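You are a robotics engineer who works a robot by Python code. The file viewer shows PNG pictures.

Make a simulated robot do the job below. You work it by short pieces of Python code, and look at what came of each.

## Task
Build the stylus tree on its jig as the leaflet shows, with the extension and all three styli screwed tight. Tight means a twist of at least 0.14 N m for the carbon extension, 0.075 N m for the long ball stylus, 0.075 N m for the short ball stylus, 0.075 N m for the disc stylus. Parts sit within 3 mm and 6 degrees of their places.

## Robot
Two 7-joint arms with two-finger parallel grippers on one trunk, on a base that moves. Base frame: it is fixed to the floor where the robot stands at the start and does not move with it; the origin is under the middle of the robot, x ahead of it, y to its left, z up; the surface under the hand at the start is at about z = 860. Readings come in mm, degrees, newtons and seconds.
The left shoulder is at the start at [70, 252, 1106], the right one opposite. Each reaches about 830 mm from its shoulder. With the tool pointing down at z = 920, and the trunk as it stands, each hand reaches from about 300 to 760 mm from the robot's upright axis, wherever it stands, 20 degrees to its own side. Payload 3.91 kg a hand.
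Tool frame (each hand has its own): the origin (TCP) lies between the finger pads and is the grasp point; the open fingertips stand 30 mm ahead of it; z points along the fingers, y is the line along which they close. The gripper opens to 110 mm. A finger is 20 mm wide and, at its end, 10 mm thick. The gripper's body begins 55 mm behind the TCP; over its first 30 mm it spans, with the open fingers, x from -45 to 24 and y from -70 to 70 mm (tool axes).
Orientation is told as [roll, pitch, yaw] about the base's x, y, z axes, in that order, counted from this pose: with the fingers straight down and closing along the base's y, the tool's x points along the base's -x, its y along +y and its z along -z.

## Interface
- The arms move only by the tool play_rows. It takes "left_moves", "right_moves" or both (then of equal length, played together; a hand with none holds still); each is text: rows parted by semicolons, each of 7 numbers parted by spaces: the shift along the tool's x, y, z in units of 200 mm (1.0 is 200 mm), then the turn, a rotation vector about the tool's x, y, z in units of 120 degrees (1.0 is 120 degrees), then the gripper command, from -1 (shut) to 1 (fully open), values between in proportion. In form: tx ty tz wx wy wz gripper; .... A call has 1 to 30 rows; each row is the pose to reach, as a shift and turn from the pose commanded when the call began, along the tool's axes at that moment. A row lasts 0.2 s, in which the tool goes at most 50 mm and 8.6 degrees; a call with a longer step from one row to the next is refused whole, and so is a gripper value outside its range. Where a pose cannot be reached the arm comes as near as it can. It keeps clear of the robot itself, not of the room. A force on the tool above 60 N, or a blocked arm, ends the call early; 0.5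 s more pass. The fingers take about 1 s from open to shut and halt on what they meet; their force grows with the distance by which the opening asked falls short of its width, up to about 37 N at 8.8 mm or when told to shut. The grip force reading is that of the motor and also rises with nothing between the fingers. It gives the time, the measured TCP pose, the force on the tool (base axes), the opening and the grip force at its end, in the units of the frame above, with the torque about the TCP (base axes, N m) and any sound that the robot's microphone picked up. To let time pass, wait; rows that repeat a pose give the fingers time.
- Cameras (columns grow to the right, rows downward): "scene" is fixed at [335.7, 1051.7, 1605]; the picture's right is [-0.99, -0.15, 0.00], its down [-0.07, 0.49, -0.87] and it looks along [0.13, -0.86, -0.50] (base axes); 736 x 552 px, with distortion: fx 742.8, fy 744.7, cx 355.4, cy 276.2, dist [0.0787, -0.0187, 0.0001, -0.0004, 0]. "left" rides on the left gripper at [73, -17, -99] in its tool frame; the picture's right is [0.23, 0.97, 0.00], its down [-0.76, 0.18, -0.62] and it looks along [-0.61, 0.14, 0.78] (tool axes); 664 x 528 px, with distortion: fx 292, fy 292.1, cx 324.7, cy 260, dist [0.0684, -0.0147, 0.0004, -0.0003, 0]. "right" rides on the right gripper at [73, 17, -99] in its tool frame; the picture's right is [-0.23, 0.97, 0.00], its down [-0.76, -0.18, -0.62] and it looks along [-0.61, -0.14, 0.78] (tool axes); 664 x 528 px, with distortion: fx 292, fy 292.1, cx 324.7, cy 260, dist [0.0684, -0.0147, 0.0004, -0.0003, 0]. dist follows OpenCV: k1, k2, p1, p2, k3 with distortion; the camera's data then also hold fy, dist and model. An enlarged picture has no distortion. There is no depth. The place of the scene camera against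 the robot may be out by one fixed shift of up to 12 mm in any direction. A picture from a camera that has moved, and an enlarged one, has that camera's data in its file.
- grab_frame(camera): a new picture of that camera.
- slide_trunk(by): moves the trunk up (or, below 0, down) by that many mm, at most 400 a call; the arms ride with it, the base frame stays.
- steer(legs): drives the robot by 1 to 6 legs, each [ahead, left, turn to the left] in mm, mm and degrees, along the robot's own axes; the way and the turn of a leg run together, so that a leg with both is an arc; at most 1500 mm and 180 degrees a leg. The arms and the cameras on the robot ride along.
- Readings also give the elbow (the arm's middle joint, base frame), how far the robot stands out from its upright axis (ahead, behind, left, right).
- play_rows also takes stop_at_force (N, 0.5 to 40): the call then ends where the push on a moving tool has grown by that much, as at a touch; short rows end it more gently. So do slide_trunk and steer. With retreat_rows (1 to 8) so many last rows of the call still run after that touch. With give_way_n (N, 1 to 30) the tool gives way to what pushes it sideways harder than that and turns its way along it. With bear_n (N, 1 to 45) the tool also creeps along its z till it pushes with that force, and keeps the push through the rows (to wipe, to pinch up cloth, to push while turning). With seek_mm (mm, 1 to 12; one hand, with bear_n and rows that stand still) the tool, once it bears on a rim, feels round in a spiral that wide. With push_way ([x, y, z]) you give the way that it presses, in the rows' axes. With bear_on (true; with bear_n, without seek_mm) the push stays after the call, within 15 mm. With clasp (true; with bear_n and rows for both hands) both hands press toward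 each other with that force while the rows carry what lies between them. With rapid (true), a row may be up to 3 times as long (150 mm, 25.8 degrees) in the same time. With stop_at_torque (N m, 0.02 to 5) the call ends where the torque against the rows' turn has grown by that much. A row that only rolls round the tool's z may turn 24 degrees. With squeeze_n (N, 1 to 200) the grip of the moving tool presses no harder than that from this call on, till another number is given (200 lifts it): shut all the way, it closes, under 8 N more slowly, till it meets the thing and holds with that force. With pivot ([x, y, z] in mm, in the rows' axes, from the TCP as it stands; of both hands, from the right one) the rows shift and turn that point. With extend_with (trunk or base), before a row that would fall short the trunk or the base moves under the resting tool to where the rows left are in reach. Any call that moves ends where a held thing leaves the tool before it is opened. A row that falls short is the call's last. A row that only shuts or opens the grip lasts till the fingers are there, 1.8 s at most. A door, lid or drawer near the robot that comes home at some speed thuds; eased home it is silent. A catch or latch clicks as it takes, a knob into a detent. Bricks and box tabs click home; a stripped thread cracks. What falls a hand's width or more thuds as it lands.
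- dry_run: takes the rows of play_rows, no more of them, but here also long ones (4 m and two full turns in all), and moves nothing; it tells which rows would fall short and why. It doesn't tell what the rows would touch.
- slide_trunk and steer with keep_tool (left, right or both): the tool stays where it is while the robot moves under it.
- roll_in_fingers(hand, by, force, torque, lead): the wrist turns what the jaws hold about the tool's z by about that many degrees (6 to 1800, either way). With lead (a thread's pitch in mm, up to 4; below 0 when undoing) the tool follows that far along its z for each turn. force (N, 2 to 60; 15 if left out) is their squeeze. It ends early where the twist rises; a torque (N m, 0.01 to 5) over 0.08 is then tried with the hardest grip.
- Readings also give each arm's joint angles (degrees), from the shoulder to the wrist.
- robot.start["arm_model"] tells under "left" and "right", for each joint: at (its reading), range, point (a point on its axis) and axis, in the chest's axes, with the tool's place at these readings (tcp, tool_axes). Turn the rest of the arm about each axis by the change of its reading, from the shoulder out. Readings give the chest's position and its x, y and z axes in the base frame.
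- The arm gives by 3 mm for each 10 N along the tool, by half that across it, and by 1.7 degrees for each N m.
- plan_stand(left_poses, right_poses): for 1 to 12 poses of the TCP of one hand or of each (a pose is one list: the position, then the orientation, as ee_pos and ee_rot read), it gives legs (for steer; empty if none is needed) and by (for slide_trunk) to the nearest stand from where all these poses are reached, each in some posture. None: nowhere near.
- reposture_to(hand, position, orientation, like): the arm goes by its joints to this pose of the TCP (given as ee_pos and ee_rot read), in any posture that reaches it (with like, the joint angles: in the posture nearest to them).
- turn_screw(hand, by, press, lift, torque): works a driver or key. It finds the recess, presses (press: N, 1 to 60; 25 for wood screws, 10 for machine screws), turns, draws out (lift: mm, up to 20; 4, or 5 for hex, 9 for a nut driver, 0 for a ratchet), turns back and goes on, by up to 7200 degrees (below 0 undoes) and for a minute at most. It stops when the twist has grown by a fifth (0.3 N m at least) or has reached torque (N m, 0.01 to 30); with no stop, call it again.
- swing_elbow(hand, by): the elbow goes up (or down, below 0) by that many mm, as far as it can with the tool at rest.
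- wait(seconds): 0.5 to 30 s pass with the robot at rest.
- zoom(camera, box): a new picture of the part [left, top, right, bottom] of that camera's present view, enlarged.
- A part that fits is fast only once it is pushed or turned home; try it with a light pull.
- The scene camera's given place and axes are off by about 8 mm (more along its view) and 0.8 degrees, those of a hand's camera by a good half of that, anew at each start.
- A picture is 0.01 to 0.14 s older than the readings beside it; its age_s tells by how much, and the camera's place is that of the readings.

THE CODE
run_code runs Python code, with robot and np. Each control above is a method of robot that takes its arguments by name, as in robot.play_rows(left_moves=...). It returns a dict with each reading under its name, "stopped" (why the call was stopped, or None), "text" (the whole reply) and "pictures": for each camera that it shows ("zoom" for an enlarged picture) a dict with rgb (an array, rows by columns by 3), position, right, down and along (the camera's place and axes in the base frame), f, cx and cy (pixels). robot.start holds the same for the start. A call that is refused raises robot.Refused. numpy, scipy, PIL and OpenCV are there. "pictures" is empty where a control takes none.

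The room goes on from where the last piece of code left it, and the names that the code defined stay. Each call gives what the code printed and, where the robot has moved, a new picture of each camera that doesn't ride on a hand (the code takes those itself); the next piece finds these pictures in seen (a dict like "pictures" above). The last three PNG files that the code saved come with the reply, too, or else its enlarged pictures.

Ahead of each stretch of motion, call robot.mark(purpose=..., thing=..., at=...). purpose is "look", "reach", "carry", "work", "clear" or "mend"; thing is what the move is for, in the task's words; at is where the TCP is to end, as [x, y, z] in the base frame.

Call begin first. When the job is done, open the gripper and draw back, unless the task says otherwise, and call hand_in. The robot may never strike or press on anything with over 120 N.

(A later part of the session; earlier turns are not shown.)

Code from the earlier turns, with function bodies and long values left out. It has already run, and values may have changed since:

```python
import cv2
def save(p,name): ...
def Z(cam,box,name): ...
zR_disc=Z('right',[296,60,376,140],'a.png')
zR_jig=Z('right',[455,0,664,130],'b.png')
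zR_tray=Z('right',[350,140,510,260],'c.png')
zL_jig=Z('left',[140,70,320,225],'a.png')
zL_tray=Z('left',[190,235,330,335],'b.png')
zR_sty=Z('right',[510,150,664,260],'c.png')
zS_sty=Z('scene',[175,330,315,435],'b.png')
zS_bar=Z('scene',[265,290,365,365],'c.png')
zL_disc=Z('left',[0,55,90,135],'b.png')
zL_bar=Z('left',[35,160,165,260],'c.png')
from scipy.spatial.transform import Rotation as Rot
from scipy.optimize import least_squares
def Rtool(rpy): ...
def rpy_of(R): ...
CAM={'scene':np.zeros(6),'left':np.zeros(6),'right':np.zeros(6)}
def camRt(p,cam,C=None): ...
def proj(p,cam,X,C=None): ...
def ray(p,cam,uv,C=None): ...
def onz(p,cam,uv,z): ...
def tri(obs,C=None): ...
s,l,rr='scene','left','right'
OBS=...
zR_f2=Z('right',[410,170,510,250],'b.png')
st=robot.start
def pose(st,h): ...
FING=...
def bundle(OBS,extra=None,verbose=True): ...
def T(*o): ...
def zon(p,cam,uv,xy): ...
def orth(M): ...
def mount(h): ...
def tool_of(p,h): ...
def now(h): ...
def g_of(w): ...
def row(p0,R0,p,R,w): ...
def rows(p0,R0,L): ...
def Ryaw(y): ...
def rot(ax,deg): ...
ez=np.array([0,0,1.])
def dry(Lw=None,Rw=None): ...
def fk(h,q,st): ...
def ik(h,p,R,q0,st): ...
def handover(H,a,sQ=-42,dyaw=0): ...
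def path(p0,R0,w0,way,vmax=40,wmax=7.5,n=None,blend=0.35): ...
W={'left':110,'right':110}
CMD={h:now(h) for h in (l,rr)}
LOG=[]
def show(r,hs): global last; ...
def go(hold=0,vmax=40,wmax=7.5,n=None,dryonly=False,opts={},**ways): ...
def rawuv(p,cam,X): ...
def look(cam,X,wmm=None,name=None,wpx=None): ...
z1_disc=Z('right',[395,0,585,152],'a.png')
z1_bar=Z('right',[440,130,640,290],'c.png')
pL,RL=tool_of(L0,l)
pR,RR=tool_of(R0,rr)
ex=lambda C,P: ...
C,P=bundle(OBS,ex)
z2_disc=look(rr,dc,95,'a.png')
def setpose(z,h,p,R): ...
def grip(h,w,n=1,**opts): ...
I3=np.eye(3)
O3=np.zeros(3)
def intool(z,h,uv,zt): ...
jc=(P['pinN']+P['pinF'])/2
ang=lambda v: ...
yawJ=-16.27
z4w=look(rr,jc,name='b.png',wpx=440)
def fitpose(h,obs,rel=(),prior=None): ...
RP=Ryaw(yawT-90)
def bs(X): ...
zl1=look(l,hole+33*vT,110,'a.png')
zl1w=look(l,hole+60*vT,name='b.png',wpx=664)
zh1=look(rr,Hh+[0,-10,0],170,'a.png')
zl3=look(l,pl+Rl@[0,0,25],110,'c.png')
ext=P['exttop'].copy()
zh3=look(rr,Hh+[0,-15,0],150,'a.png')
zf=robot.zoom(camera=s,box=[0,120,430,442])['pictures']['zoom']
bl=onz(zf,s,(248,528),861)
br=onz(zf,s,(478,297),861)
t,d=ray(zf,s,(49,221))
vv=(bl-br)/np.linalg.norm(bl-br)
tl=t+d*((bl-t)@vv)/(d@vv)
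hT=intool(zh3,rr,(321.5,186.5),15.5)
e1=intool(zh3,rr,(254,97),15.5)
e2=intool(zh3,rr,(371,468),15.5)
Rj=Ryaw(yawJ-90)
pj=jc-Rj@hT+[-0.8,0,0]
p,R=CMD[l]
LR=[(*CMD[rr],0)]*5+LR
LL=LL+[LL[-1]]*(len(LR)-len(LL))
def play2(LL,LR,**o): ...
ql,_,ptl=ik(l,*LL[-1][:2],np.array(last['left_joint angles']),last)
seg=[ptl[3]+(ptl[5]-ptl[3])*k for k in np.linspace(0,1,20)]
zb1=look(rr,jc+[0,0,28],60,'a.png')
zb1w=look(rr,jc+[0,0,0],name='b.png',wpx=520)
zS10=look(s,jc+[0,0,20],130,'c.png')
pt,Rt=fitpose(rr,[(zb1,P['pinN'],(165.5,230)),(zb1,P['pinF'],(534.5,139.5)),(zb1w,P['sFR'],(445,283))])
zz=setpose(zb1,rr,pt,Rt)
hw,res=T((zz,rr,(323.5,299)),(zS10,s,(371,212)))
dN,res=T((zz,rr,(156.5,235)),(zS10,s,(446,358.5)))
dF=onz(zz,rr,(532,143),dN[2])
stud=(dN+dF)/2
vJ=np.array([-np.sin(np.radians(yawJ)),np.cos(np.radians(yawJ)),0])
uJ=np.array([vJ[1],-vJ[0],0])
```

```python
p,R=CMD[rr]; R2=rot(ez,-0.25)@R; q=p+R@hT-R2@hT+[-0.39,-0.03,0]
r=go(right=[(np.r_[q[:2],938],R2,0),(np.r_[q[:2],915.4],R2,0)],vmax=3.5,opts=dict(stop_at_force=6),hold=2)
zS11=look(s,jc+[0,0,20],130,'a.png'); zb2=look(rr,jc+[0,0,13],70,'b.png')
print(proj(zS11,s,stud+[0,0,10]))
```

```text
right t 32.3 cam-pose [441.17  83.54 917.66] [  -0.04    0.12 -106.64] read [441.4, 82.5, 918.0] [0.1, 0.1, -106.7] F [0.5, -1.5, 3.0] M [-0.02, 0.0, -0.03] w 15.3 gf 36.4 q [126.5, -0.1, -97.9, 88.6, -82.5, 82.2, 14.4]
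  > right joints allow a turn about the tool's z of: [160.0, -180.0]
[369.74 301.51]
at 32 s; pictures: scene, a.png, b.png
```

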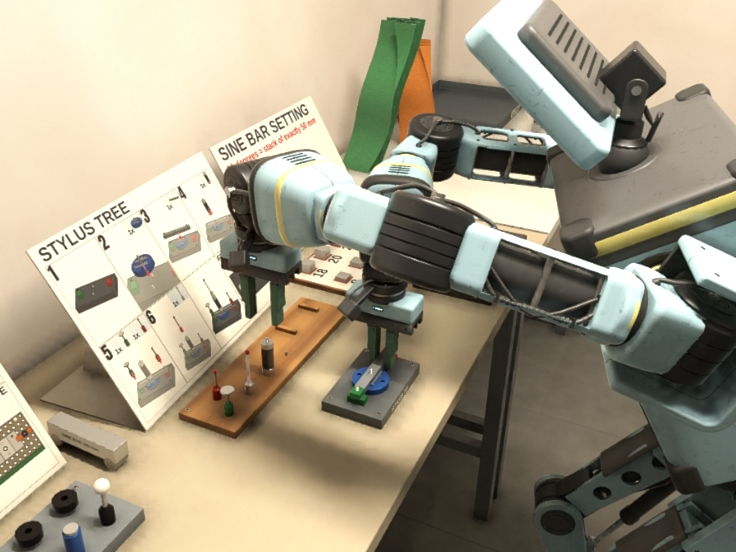

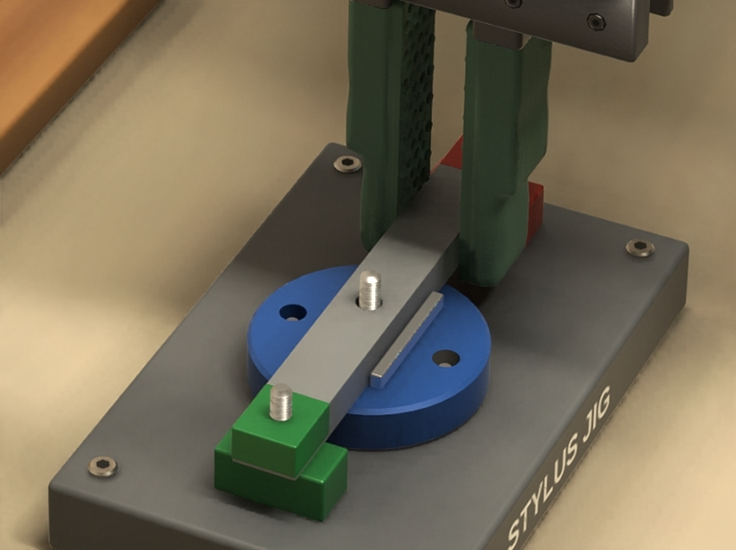

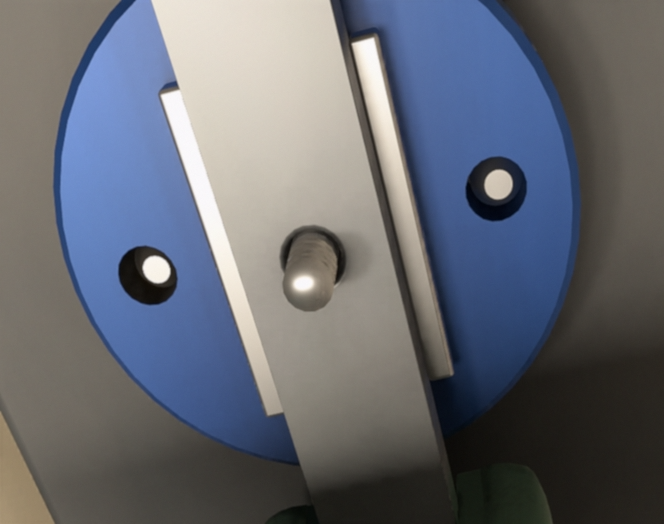

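```python
ze1=look(l,ext+[0,0,-20],80,'a.png'); ze1w=look(l,ext,name='b.png',wpx=664); zS12=Z('scene',[175,330,315,435],'c.png')
print(np.abs(zS12['rgb'].astype(int)-zS_sty['rgb']).mean())
print(proj(setpose(ze1,l,*CMD[l]),l,ext))
for n in('long','short','spare','sFG','sFR','pinF','pinN'): print(n,proj(setpose(ze1w,l,*CMD[l]),l,P[n]))
```

```text
31.23763751646904
[342.14 342.17]
long [354.65  73.3 ]
short [452.48   5.19]
spare [311.75 213.65]
sFG [143.02  72.17]
sFR [166.05 245.69]
pinF [120.61 163.05]
pinN [ 58.62 150.57]
at 32 s; pictures: a.png, b.png, c.png
```

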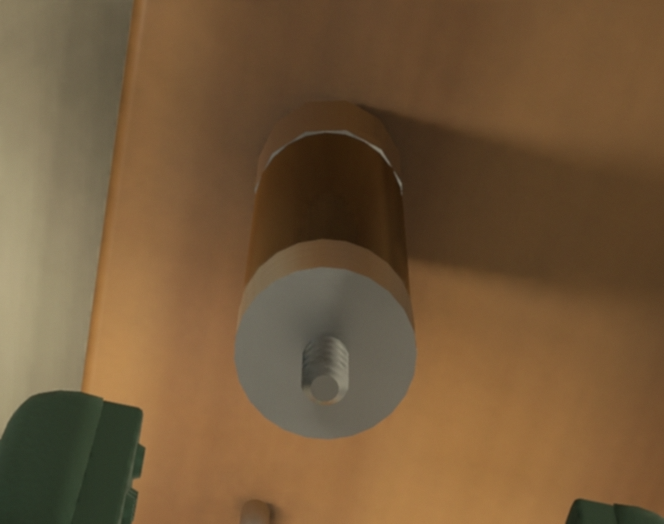

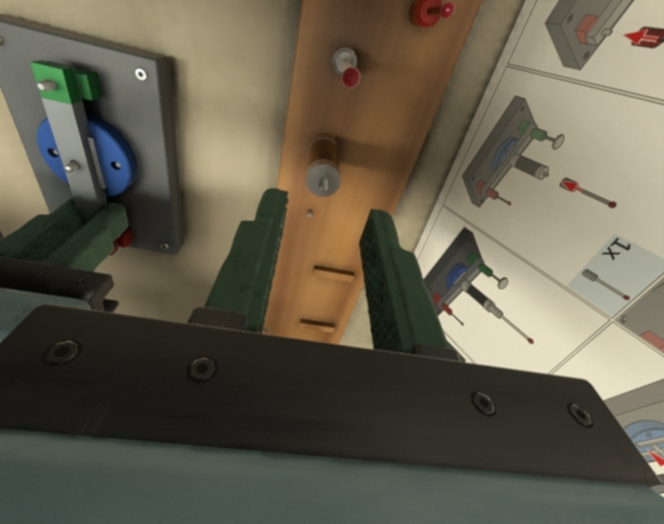

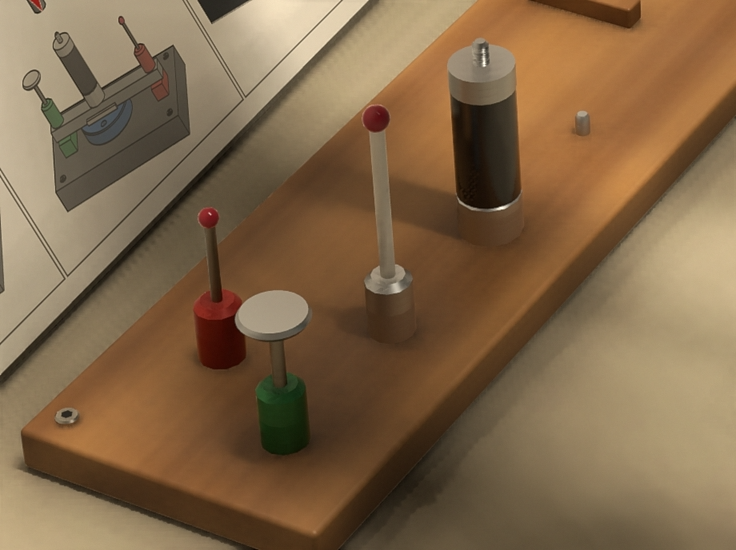

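```python
ze2=Z(l,[320,0,480,127],'a.png'); ze3=Z(l,[20,50,200,193],'b.png'); ze4=Z(l,[140,160,340,319],'c.png')
for i,x in enumerate(LOG): print(i,x[0],x[1],x[3]-x[1],Rot.from_matrix(x[4]@x[2].T).as_rotvec(degrees=True))
```

```text
0 right [ 444.17 -120.25  934.57] [ 0.33 -1.85  0.43] [ 0.14  0.05 -0.07]
1 right [493.66 -34.19 910.1 ] [ 1.24 -1.21 -0.  ] [-0.03 -0.05 -0.1 ]
2 right [493.04 -35.54 889.47] [-0.04 -0.46  1.13] [ 0.05  0.08 -0.08]
3 right [493.02 -35.57 889.55] [-0.02 -0.43  1.05] [ 0.06  0.05 -0.07]
4 right [456.07 125.63 924.51] [ 0.03 -0.33  1.29] [-0.1   0.06 -0.08]
5 right [453.97 125.61 910.42] [-0.47 -0.31  1.48] [0.01 0.07 0.05]
6 right [453.67 126.34 910.06] [ 0.23 -1.24 -0.66] [-0.12  0.05 -0.04]
7 right [ 457.39  -42.06 1029.48] [-0.19 -1.54 -0.18] [ 0.1   0.06 -0.19]
8 left [592.03  24.43 929.08] [ 0.87 -1.23 -0.98] [-0.05  0.03  0.07]
9 left [589.58  21.42 905.21] [-1.38  1.58  1.69] [-0.1   0.07  0.02]
10 left [589.58  21.38 905.24] [-1.38  1.62  1.56] [-0.11 -0.02  0.02]
11 left [531.87  43.64 995.6 ] [-0.77  1.26 -0.3 ] [-0.01 -0.03 -0.04]
12 right [510.72 -33.52 989.61] [ 0.68 -1.18 -1.61] [0.02 0.08 0.04]
13 right [510.65 -33.37 989.89] [ 0.75 -1.23 -1.59] [-0.11 -0.01  0.14]
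14 left [532.04  43.57 995.18] [-0.84  1.23 -0.28] [-0.01 -0.01  0.01]
15 left [ 620.9   117.28 1006.67] [-0.4   1.02 -0.77] [-0.01  0.13  0.03]
16 right [443.07  82.1  943.06] [-0.67 -0.6  -0.96] [-0.    0.07 -0.07]
17 right [441.17  83.54 917.66] [ 0.23 -1.04  0.34] [-0.06 -0.13 -0.06]
at 32 s; pictures: a.png, b.png, c.png
```

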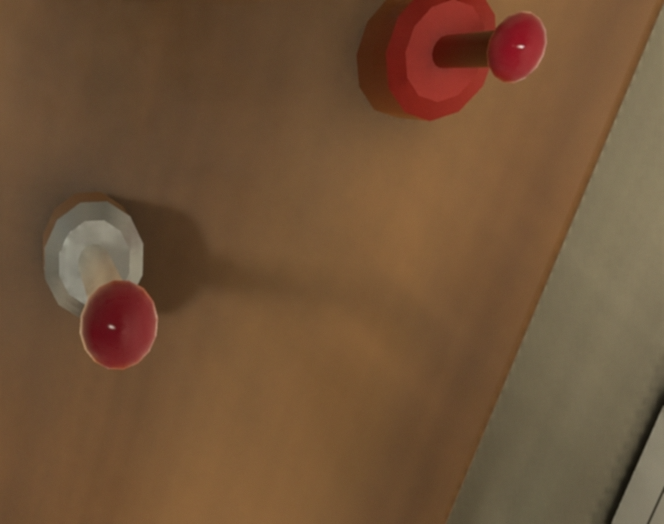

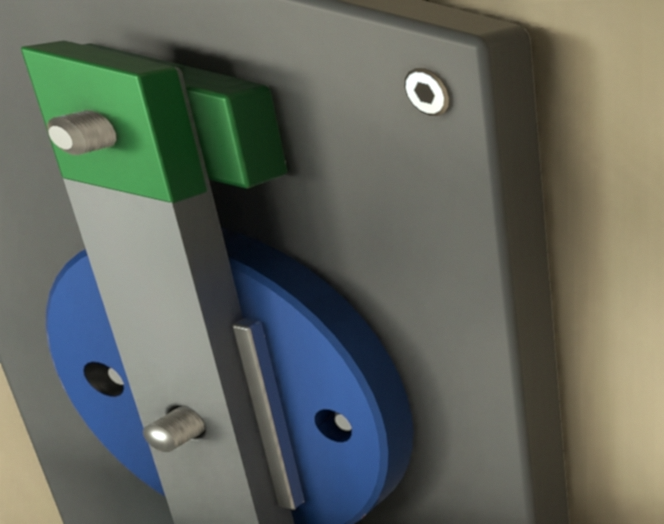

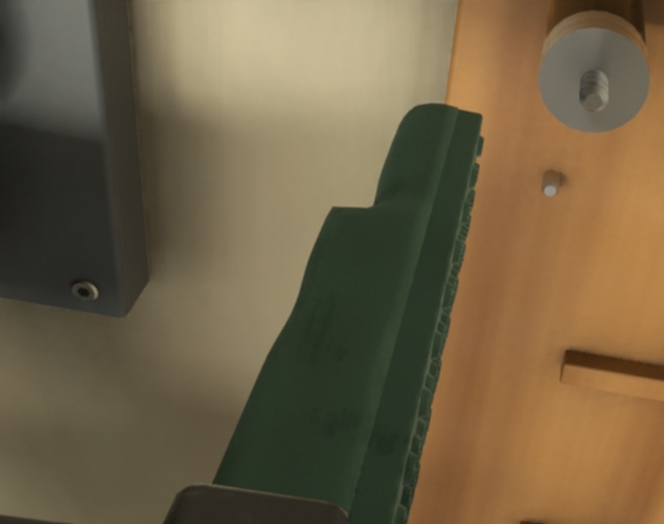

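```python
def meanpose(p1,R1,p2,R2): return (np.array(p1)+p2)/2,orth(R1+R2)
VW={}; PV={}
def view(name,h,pose,*pics):
    VW[name]=(h,pose)
    for z in pics: PV[id(z)]=name
lg=lambda i: meanpose(*LOG[i][1:])
view('L0',l,meanpose(pL,RL,*pose(st,l)),zL_jig,zL_tray,zL_disc,zL_bar)
view('R0',rr,meanpose(pR,RR,*pose(st,rr)),zR_jig,zR_tray,zR_disc,zR_sty,zR_f2)
view('R1',rr,lg(0),z1_disc,z1_bar); view('R2',rr,lg(1),z2_disc); view('R4',rr,lg(4),z4w); view('R16',rr,lg(16),zb1,zb1w)
view('L8',l,lg(8),zl1,zl1w); view('L11',l,lg(11),zl3); view('R7',rr,lg(7),zh1); view('R13',rr,lg(13),zh3); view('L15',l,lg(15),ze1,ze2,ze3,ze4); view('R17',rr,lg(17),zb2)
def add(n,*o): OBS.setdefault(n,[]).extend(o)
add('holeA2',(z2_disc,rr,(468,226))); add('holeB2',(z2_disc,rr,(193,282)))
add('sNR',(z4w,rr,(286.5,395.5))); add('sNG',(z4w,rr,(162,106.5))); add('sFG',(z4w,rr,(419.5,39.5)),(ze3,l,(425,93)))
add('pinN',(zb1,rr,(165.5,230)),(zb2,rr,(156.5,270))); add('pinF',(zb1,rr,(534.5,139.5)),(zb2,rr,(498.5,184.5)))
add('sFR',(zb1w,rr,(445,283)),(zl1w,l,(80,182)),(zl3,l,(422.5,68)),(ze4,l,(84.5,291)))
add('tR',(zh1,rr,(220,477)),(zh3,rr,(222,418)))
add('spare',(ze4,l,(550,191))); add('exttop',(ze1,l,(325.5,352.5))); add('long',(ze2,l,(119,325))); add('short',(ze2,l,(517,47)))
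add('barGn',(zS_bar,s,(219,380)),(zR_f2,rr,(476,156)),(zl1,l,(326,138)))
add('gstud',(ze3,l,(61,137)),(zS11,s,(281,387)))
add('dN',(ze3,l,(103.5,380)),(zS11,s,(446,358.5)),(zb2,rr,(148,275.5))); add('dF',(ze3,l,(333.5,425)),(zS11,s,(293,312.5)),(zb2,rr,(496,188.5)))
def bundle2():
    names=list(OBS); X0=np.array([tri(OBS[n]) for n in names]); vn=list(VW); nv=len(vn)*6
    def un(x):
        V={}
        for k,d in zip(vn,x[21:21+nv].reshape(-1,6)):
            p,R=VW[k][1]; V[k]=(p+d[:3],Rot.from_rotvec(np.radians(d[3:])).as_matrix()@R)
        return {'scene':x[:6],'left':x[6:12],'right':x[12:18]}, dict(zip(names,x[21+nv:].reshape(-1,3))),V
    def f(x):
        C,P,V=un(x); res=[]
        for n in names:
            for p,cam,uv in OBS[n]:
                if cam!=s: p=setpose(p,cam,*V[PV[id(p)]])
                sig=np.hypot(0.7,0.1*p['f']/np.linalg.norm(P[n]-p['position']))
                res+=list((proj(p,cam,P[n],C)-uv)/sig)
        for p,cam,xx,sg,uv in FING:
            res+=list((proj(setpose(p,cam,O3,I3),cam,np.array([np.sign(xx)*(10+x[18]),sg*(55+x[19]),30+x[20]]),C)-uv)/2.5)
        res+=[x[18]/1,x[19]/1,x[20]/3]
        res+=list(x[:3]/[9,9,14])+list(x[3:6]/0.7)+list(x[6:9]/[3,3,7])+list(x[9:12]/0.35)+list(x[12:15]/[3,3,7])+list(x[15:18]/0.35)
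        res+=list((x[21:21+nv].reshape(-1,6)/[.5,.5,.5,.05,.05,.05]).ravel())
        for a,b in [('sNR','sFR'),('sNR','sNG'),('sNR','sFG'),('pinN','pinF'),('tR','tG'),('holeA','holeB'),('holeA','holeA2'),('holeA','holeB2'),('dN','dF'),('barGn','barRn')]: res.append((P[a][2]-P[b][2])/0.1)
        return np.array(res)
    x0=np.r_[CAM['scene'],CAM['left'],CAM['right'],0,0,0,np.zeros(nv),X0.ravel()]
    so=least_squares(f,x0,max_nfev=8); C,P,V=un(so.x); sd=np.sqrt(np.diag(np.linalg.inv(so.jac.T@so.jac)))
    print('fing',so.x[18:21],sd[18:21],'cost',so.cost,len(so.fun)-len(x0))
    for i,k in enumerate(C): print(k,C[k],'sd',sd[6*i:6*i+6])
    for n in names: print(n,P[n])
    for k,d in zip(vn,so.x[21:21+nv].reshape(-1,6)): print(k,d)
    return C,P,V
C2,P2,V2=bundle2()
print(V2['L15'][0]-CMD[l][0],rpy_of(V2['L15'][1]),rpy_of(CMD[l][1]))
```

```text
fing [-0.33  0.66 -1.96] [0.08 0.23 0.63] cost 25.789868780459308 122
scene [ 1.99  3.05 13.94  0.28 -0.41 -0.91] sd [1.49 1.37 1.65 0.06 0.07 0.06]
left [ 1.13 -2.56  6.42 -0.   -0.35  0.2 ] sd [0.21 0.42 0.5  0.07 0.07 0.06]
right [ -0.65  -0.03 -11.79   0.47   0.28   0.02] sd [0.28 0.5  0.49 0.09 0.08 0.06]
sNR [394.89  63.08 882.12]
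sFR [471.72  40.64 882.1 ]
sNG [432.88 192.98 882.15]
sFG [509.72 170.35 882.14]
pinN [435.08 129.66 889.72]
pinF [473.49 118.4  889.71]
tR [537.8  -88.41 875.96]
tG [713.45 224.96 875.96]
long [634.77 170.1  949.94]
short [679.72 189.88 923.79]
dsty [650.01 222.63 918.97]
exttop [619.27 117.56 934.65]
spare [603.63  64.48 881.56]
holeA [ 459.87 -107.82  872.67]
holeB [ 427.77 -131.9   872.67]
holeA2 [508.49 -22.83 872.66]
holeB2 [478.14 -48.96 872.66]
barRn [553.93 -80.44 890.7 ]
barGn [592.5   47.88 890.74]
gstud [467.98 170.83 910.75]
dN [434.78 130.09 892.61]
dF [473.26 118.9  892.6 ]
L0 [ 0.24  0.2   0.26 -0.02 -0.01  0.04]
R0 [-0.1   0.07  0.38  0.01  0.    0.  ]
R1 [-0.45  0.44 -0.1   0.    0.01  0.01]
R2 [ 0.03 -0.69  0.31 -0.    0.    0.  ]
R4 [-0.13 -0.91 -0.17 -0.01 -0.    0.  ]
R16 [-0.23  0.17  0.01  0.    0.   -0.  ]
L8 [ 0.27  0.28  0.25  0.    0.01 -0.  ]
L11 [-0.27  0.35 -0.01  0.01  0.01 -0.  ]
R7 [ 0.26  0.23  0.07  0.01 -0.01  0.01]
R13 [-0.4  -0.04 -0.2   0.    0.01 -0.  ]
L15 [ 0.17  0.38 -0.64 -0.   -0.02 -0.03]
R17 [ 0.61 -0.47 -0.14 -0.   -0.   -0.  ]
[0.99 0.36 0.65] [   0.08    0.03 -106.34] [   0.      0.   -106.63]
at 32 s; pictures: none, as the robot has not moved
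```

```python
CAM.update(C2); P=P2
CMD[l]=V2['L15']
ext=P['exttop'].copy(); RP=Ryaw(-106.4)
home=np.array([440,-130,1090.])
robot.mark(purpose='clear',thing='crossbar on the jig',at=[float(x) for x in home])
r=grip(rr,30)
robot.mark(purpose='reach',thing='carbon extension',at=[float(ext[0]),float(ext[1]),908.8])
p,R=CMD[rr]
LR=path(p,R,30,[(p+[0,0,50],R,30),(home,Ryaw(0),70)],vmax=32)
LL=path(*CMD[l],38,[(np.r_[ext[:2],975],RP,38),(np.r_[ext[:2],908.8],RP,34)],n=len(LR)-6)
LL=[(*CMD[l],38)]*6+LL
r=play2(LL,LR)
ze5=look(l,ext-[0,0,22],95,'a.png'); zS13=look(s,ext-[0,0,25],130,'b.png'); zr5=look(rr,jc+[0,0,15],150,'c.png')
print(proj(setpose(ze5,l,*CMD[l]),l,ext),proj(setpose(ze5,l,*CMD[l]),l,ext+[0,0,8]))
```

```text
right t 32.9 cam-pose [441.25  82.86 915.61] [  -0.      0.07 -106.52] read [443.2, 80.7, 916.5] [0.1, 0.1, -106.7] F [0.8, -0.1, -0.9] M [0.03, 0.0, -0.06] w 30.1 gf 0.1 q [126.3, -0.1, -98.1, 88.6, -82.7, 82.1, 14.4]
  > right joints allow a turn about the tool's z of: [160.0, -180.0]
every row is in reach
left t 37.2 cam-pose [618.46 115.94 909.03] [   0.09   -0.   -106.83] read [619.1, 115.2, 909.1] [0.1, 0.0, -106.9] F [-0.4, -0.1, 0.3] M [0.0, -0.01, -0.01] w 32.8 gf 0.0 q [134.9, 14.2, -120.7, 67.6, 115.2, -72.3, -61.5]
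right t 37.2 cam-pose [ 440.01 -129.82 1089.51] [ 0.23 -0.06 -0.01] read [440.0, -129.4, 1090.3] [0.2, -0.1, -0.2] F [0.0, -0.6, -0.5] M [-0.02, -0.01, -0.02] w 69.9 gf 0.1 q [137.2, 34.2, -81.0, 107.8, -69.7, 102.9, -102.7]
  > left joints allow a turn about the tool's z of: [110.0, -240.0]
  > right joints allow a turn about the tool's z of: [290.0, -70.0]
[326.66 386.99] [326.21 439.08]
at 37 s; pictures: scene, a.png, b.png, c.png
```

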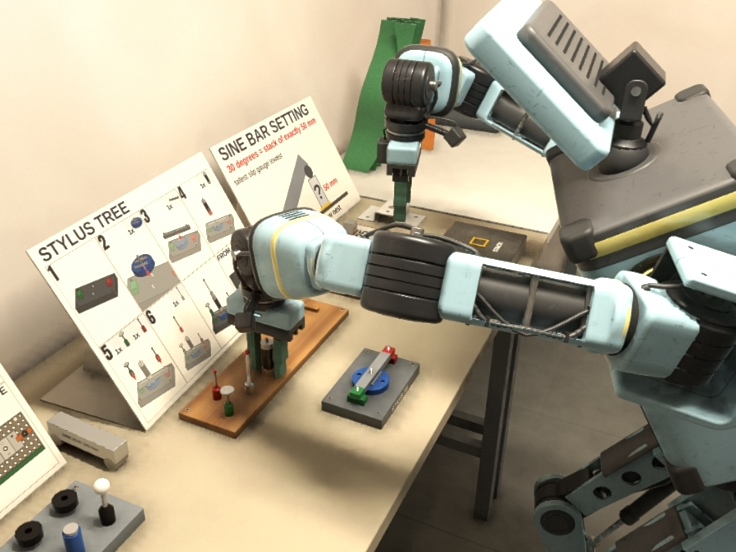

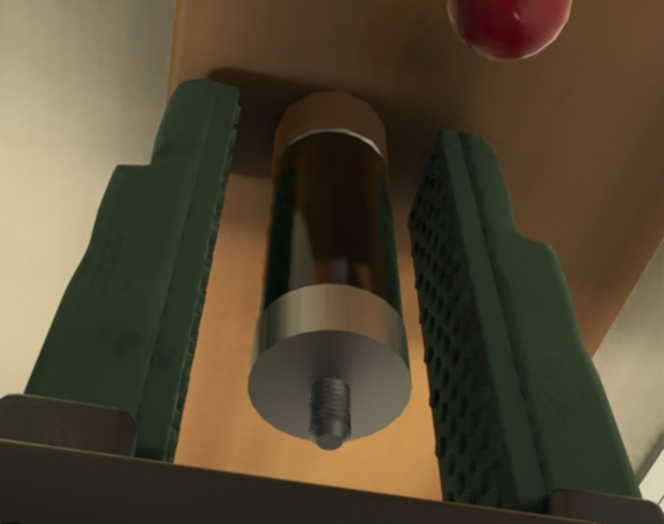

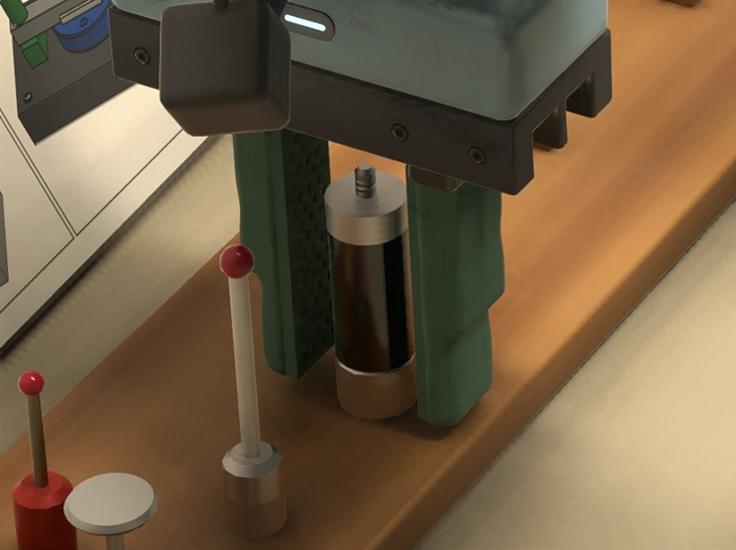

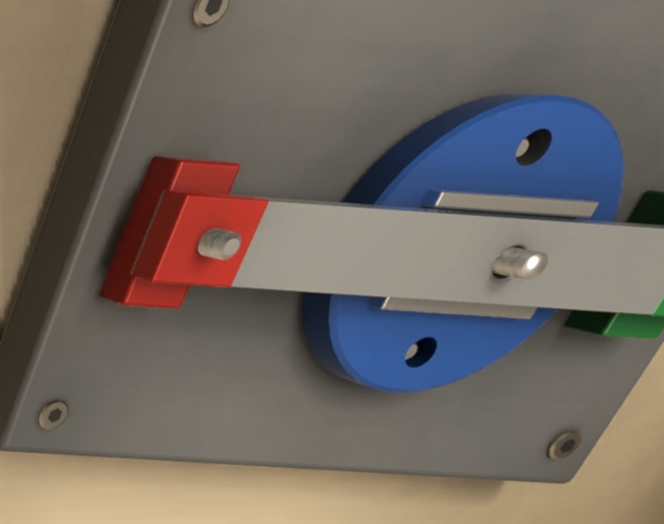

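```python
r=grip(l,0)
assert 17<r['left_width']<21
stud=(P['dN']+P['dF'])/2
robot.mark(purpose='carry',thing='carbon extension onto the centre stud',at=[float(stud[0]),float(stud[1]),940.])
p,R=CMD[l]
r=go(left=[(p+[0,0,14],RP,0),(p+[0,0,52],RP,0),(np.r_[stud[:2],966],RP,0),(np.r_[stud[:2],949],RP,0)],vmax=24)
ze6=look(l,stud+[0,0,50],100,'a.png'); ze6w=look(l,stud+[0,0,10],name='b.png',wpx=420)
zS14=look(s,stud+[0,0,35],130,'c.png'); zr6=look(rr,stud+[0,0,30],130)
zz=setpose(ze6w,l,*CMD[l])
for n in('sNG','sFG','gstud','dN','dF'): print(n,proj(zz,l,P[n]))
print(proj(setpose(ze6,l,O3,I3),l,np.array([[0,0,-25.85],[0,0,-33.85]])))
```

```text
left t 37.8 cam-pose [618.48 115.94 908.93] [   0.1     0.   -106.84] read [619.1, 115.2, 909.0] [0.1, 0.0, -106.9] F [0.5, 0.8, 0.0] M [0.01, 0.01, 0.0] w 19.5 gf 37.0 q [134.9, 14.2, -120.7, 67.6, 115.2, -72.2, -61.4]
  > left joints allow a turn about the tool's z of: [110.0, -240.0]
left t 40.7 cam-pose [452.2  124.09 949.11] [  -0.19   -0.06 -106.81] read [453.3, 125.8, 950.2] [-0.1, -0.1, -106.8] F [0.2, 0.1, 0.5] M [0.0, 0.0, -0.01] w 19.3 gf 37.4 q [148.8, 29.5, -119.3, 112.5, 109.8, -68.8, -34.2]
  > left joints allow a turn about the tool's z of: [140.0, -220.0]
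sNG [234.24   2.14]
sFG [504.88  76.63]
gstud [370.49 105.37]
dN [269.62 233.24]
dF [383.08 256.73]
[[319.77 425.23]
 [319.31 478.43]]
at 41 s; pictures: scene, a.png, b.png, c.png
```

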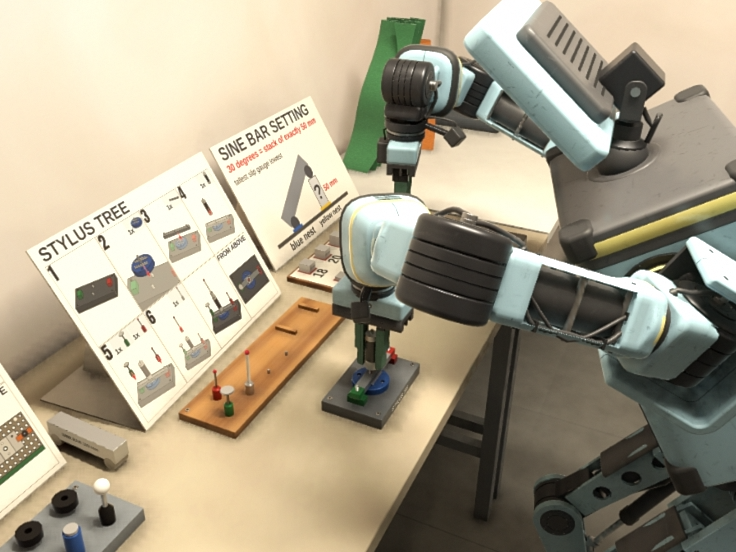

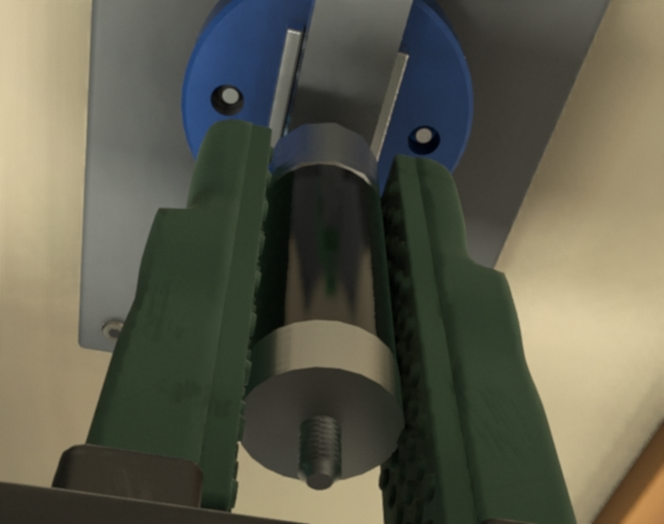

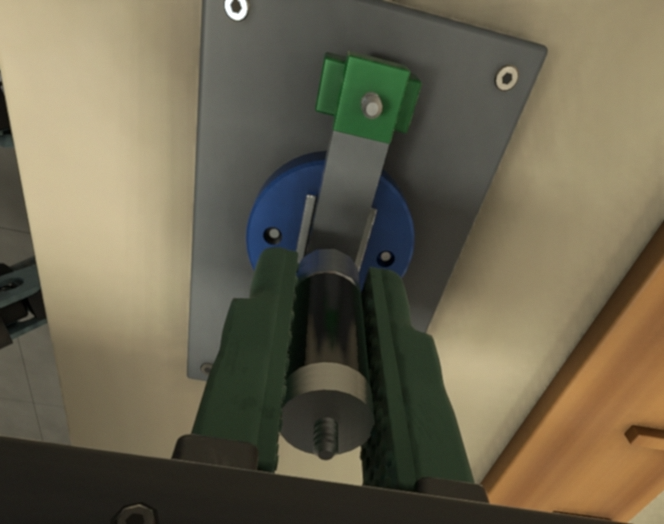

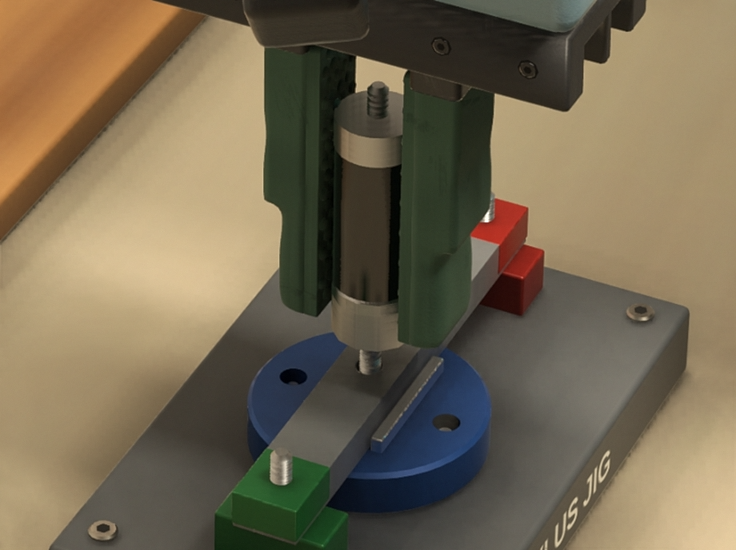

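```python
pt,Rt=fitpose(l,[(ze6,P['pinN'],(230.5,96)),(ze6,P['pinF'],(424,135)),(ze6,P['dN'],(227,100.5)),(ze6,P['dF'],(424,140)),(ze6w,P['sFG'],(506.5,78)),(ze6w,P['sNG'],(236,6))],prior=lg(-1))
print(pt,rpy_of(Rt),pt-CMD[l][0])
top=intool(ze6,l,(322,423.5),-25.85); print('top in tool',top, intool(ze6,l,(320.5,480),-33.85))
def circ(c,r,R=I3): a=np.linspace(0,2*np.pi,40); return c+(np.stack([np.cos(a),np.sin(a),0*a],1)*r)@R.T
def overlay(z,cam,curves,name):
    im=z['rgb'].copy()
    for c in curves:
        for u in proj(z,cam,c): cv2.circle(im,(int(round(u[0]*16)),int(round(u[1]*16))),12,(255,255,0),-1,cv2.LINE_AA,4)
    save(im,name)
cv_=[circ(pt+Rt@[0,0,zz_],rad,Rt) for zz_,rad in((-25.85,10),(34,10),(-33.85,1.5))]+[circ(stud+[0,0,10],3.2)]
overlay(setpose(ze6,l,pt,Rt),l,cv_,'a.png'); overlay(zS14,s,cv_,'b.png')
pRh=fitpose(rr,[(zr5,P['sFR'],(53,415)),(zr5,P['sFG'],(566,445)),(zr5,P['sNR'],(212,7)),(zr5,P['dN'],(534,147)),(zr5,P['dF'],(421,352))],prior=now(rr))
overlay(setpose(zr6,rr,*pRh),rr,cv_,'c.png')
print('bottom - stud',pt+Rt@[0,0,34]-stud)
zz=setpose(zr5,rr,*pRh); P['rstud']=onz(zz,rr,(231,245),P['gstud'][2]); print(P['rstud'],(P['rstud']-stud)@vJ,(P['rstud']-stud)@uJ,(P['gstud']-stud)@vJ,(P['gstud']-stud)@uJ)
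```

```text
pose offset [ 0.54  0.35 -0.81  0.   -0.02 -0.03] res [-0.23 -0.07 -0.31  0.29  0.07 -0.22 -0.08 -0.32  0.51 -0.04  0.19  0.35]
[453.3  125.3  948.85] [  -0.13   -0.07 -106.84] [-0.72  0.8  -0.15]
top in tool [  0.35   0.19 -25.85] [ -0.24   0.19 -33.85]
pose offset [-0.26 -0.63  0.25 -0.01 -0.08 -0.04] res [ 1.03  0.2   0.36  0.99 -0.28 -0.55 -0.71 -0.4  -0.25 -0.08]
bottom - stud [-0.81  0.78 22.24]
[434.71  59.25 910.75] -68.04212656178044 -0.2561827331960453 48.38694024008579 0.416015973805663
at 41 s; pictures: a.png, b.png, c.png
```

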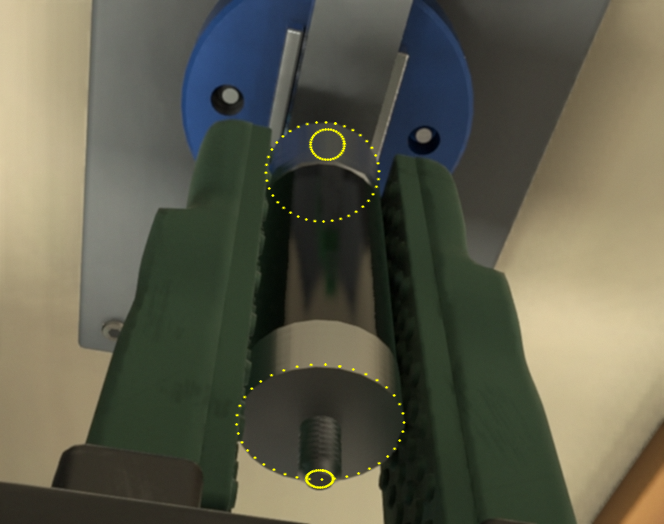

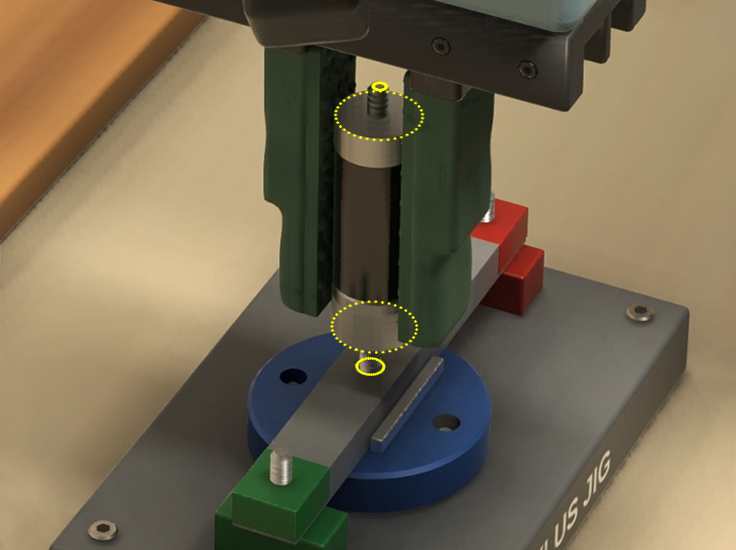

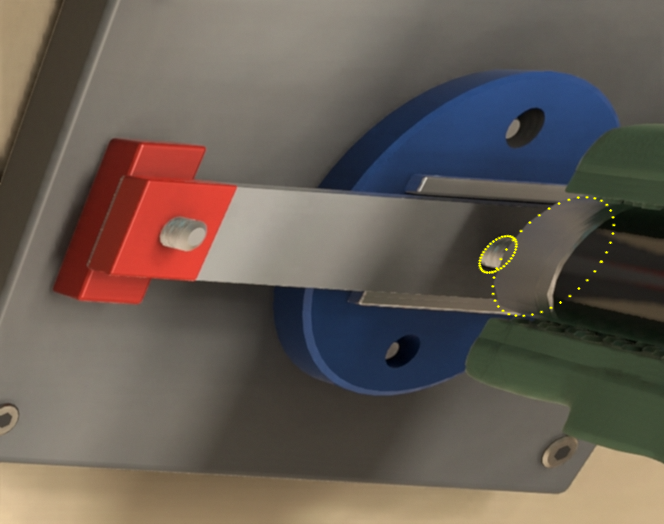

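```python
CMD[l]=(pt,Rt); RS=Ryaw(-106.8)
q=stud-RS@[0.1,0.2,0]
r=go(left=[(np.r_[q[:2],946.5],RS,0),(np.r_[q[:2],937],RS,0)],vmax=1.0,opts=dict(stop_at_force=4))
def jigpics(X,wS=130):
    global zA,zB,zC
    zA=look(l,X+[0,0,30],110,'a.png'); zB=look(s,X+[0,0,25],wS,'b.png'); zC=look(rr,X+[0,0,10],100,'c.png')
jigpics(stud+[0,0,10])
print([ (dz,proj(zB,s,stud+[0,0,70+dz])) for dz in(0,4,8)])
```

```text
STOPPED: stopped in row 14 (left hand): the force on the tool changed by as much as was asked; the commanded pose now lies on the row's line, as far along as the tool got
left t 44.0 cam-pose [453.82 123.15 938.55] [  -0.05    0.02 -106.78] read [455.0, 123.9, 938.9] [0.0, 0.0, -106.8] F [0.2, -1.3, -0.1] M [0.01, -0.04, -0.01] w 19.3 gf 36.8 q [148.2, 28.8, -120.7, 112.5, 108.9, -67.1, -33.8]
  > left joints allow a turn about the tool's z of: [140.0, -220.0]
  > stopped in row 14 (left hand): the force on the tool changed by as much as was asked; the commanded pose now lies on the row's line, as far along as the tool got
[(0, array([375.18, 156.35])), (4, array([375.54, 141.99])), (8, array([375.9 , 127.57]))]
at 44 s; pictures: scene, a.png, b.png, c.png
```

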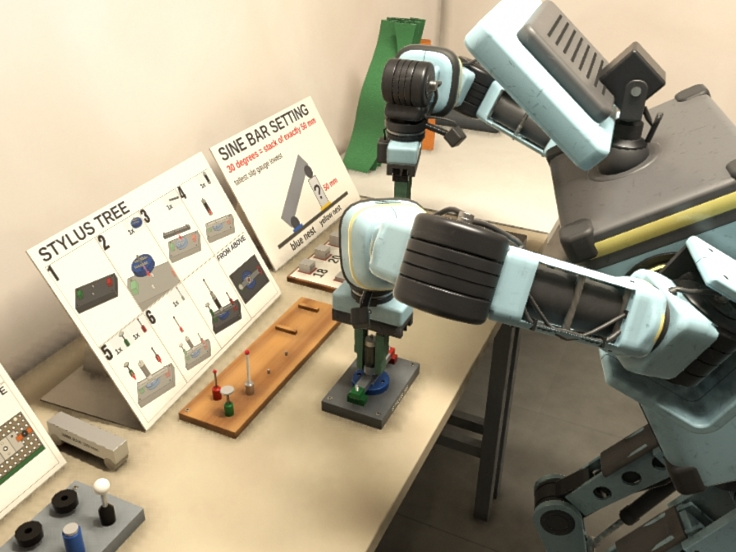

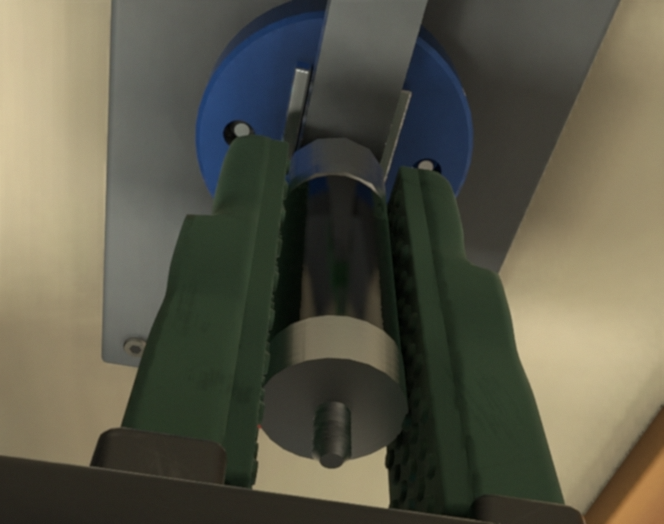

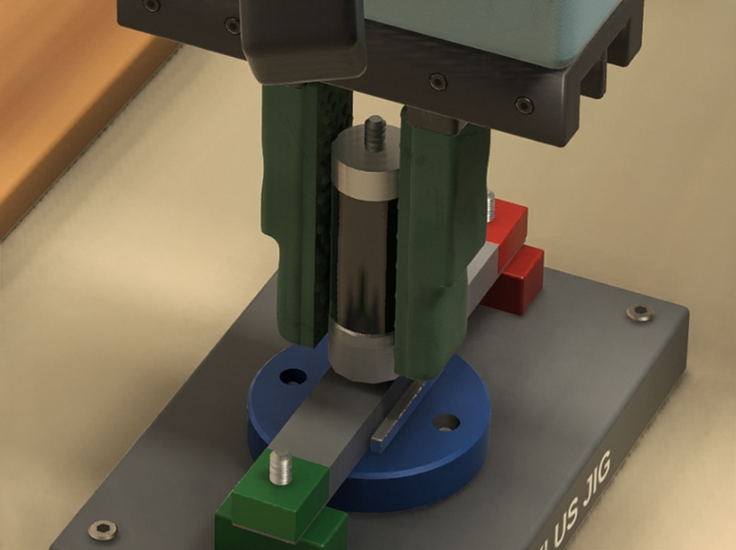

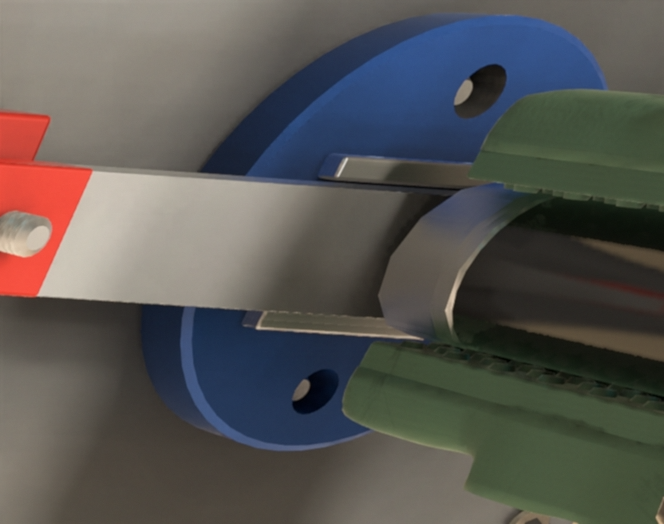

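```python
robot.mark(purpose='work',thing='carbon extension, screwed tight',at=[float(stud[0]),float(stud[1]),936.5])
zB0=zB
r=robot.roll_in_fingers(hand='left',by=1440,force=15,torque=0.19,lead=0.8)
show(r,[l]); print(r.keys())
jigpics(stud+[0,0,10])
```

```text
STOPPED: the twist at the wrist rose to the torque asked for
left t 98.6 cam-pose [453.23 123.1  935.53] [  0.03  -1.03 -98.83] read [453.0, 123.3, 936.7] [0.0, -1.0, -98.7] F [0.4, -0.5, 0.0] M [0.0, -0.02, 0.03] w 30.9 gf 0.1 q [96.3, 29.0, -58.6, 112.5, 78.1, -114.2, -23.3]
  > fingers rolled: 1129.0
  > strokes: 10
  > stopped: the twist at the wrist rose to the torque asked for
dict_keys(['stopped', 'text', 't', 'left_ee_pos', 'left_ee_rot', 'left_force', 'left_mean force', 'left_wrist_torque', 'left_width', 'left_grasp_force', 'left_joint angles', 'left_elbow', 'right_ee_pos', 'right_ee_rot', 'right_force', 'right_mean force', 'right_wrist_torque', 'right_width', 'right_grasp_force', 'right_joint angles', 'right_elbow', 'trunk travel left (down, up)', 'robot x, y, heading', 'stands out', 'chest position', 'chest axes', 'fingers rolled', 'strokes', 'pictures'])
at 99 s; pictures: scene, a.png, b.png, c.png
```

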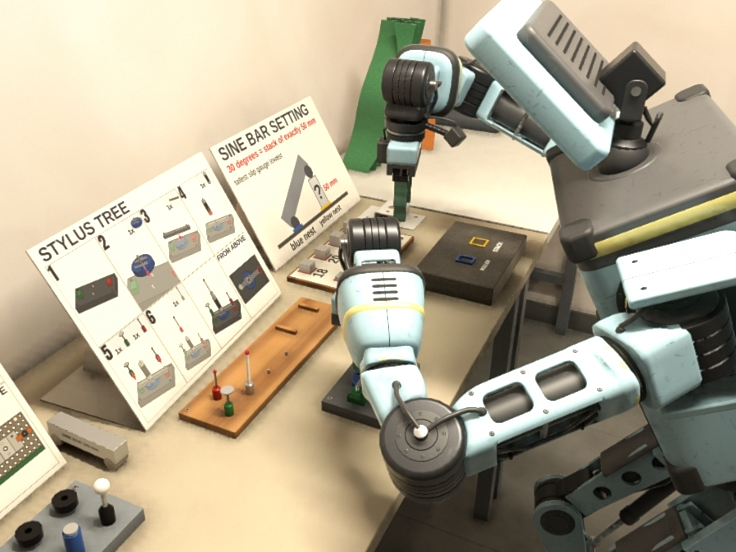

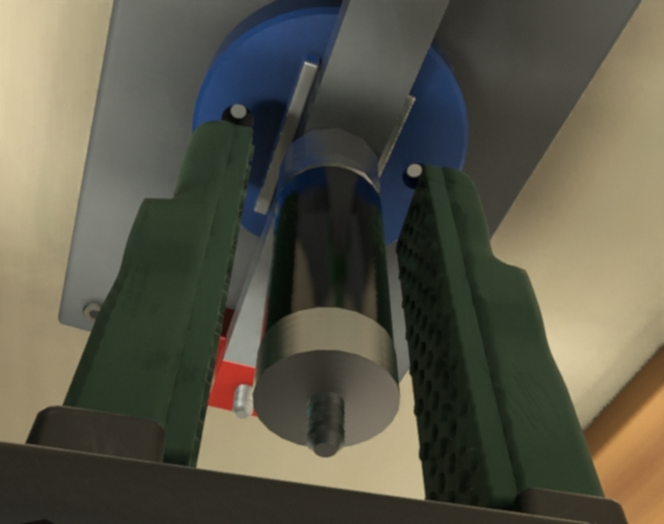

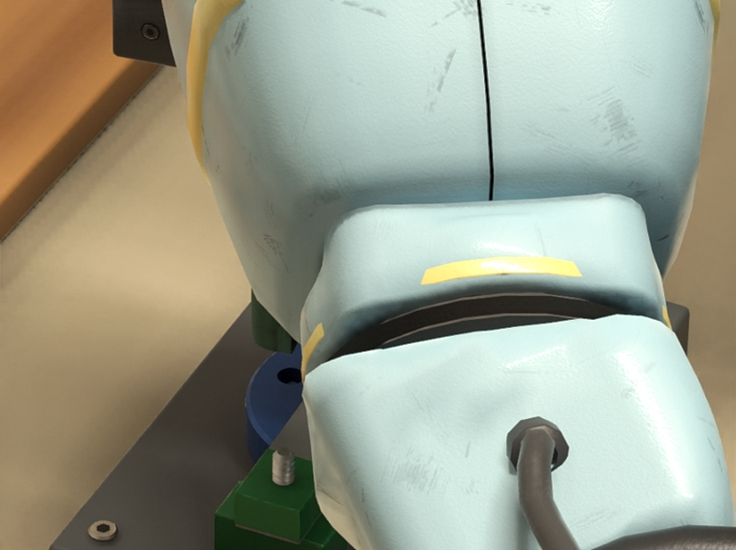

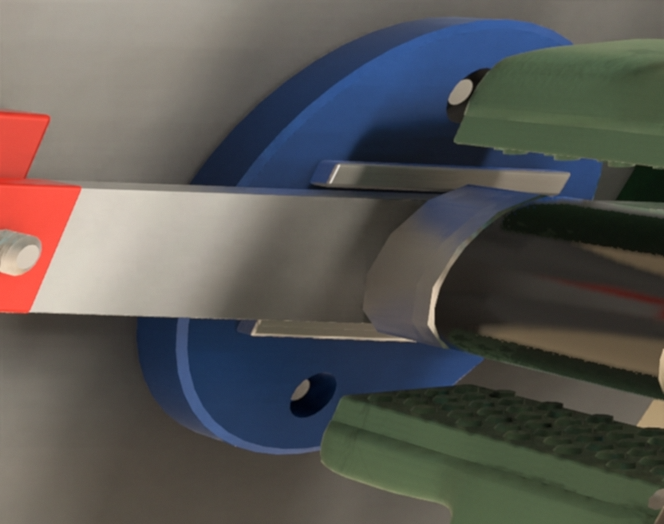

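```python
print(r['left_elbow'],r['chest position'],r['chest axes'])
def onx(z,h,uv,x):
    t,d=ray(setpose(z,h,O3,I3),h,uv); return t+d*(x-t[0])/d[0]
for uv in[(117,166),(150,164),(228,175),(27,392),(176,460),(237,87),(135,420),(2,398)]: print(uv,onx(ze5,l,uv,10))
zB1=look(l,stud+[0,0,10],name='b.png',wpx=460)
zz=setpose(zB1,l,*lg(-1))
for n in('sNG','sFG','gstud','sNR'): print(n,proj(zz,l,P[n]))
overlay(setpose(zC,rr,*pRh),rr,[circ(stud+[0,0,10],10),circ(stud+[0,0,0],29)],'c.png')
zS15=Z('scene',[175,330,315,435],'a.png')
```

```text
[353.6, 390.5, 1002.0] [51.5, 0.7, 1116.7] [[0.872, 0.0, -0.4895], [0.0, 1.0, 0.0], [0.4895, 0.0, 0.872]]
(117, 166) [ 10.   -30.95  -1.76]
(150, 164) [ 10.   -26.94   0.21]
(228, 175) [ 10.   -16.39   1.16]
(27, 392) [ 10.   -30.9  -41.81]
(176, 460) [ 10.   -16.15 -47.07]
(237, 87) [ 10.   -17.65  27.56]
(135, 420) [ 10.   -20.6  -43.22]
(2, 398) [ 10.   -32.82 -42.94]
sNG [273.34 -10.73]
sFG [525.55 105.39]
gstud [402.45 117.19]
sNR [194.07 344.36]
at 99 s; pictures: b.png, c.png, a.png
```

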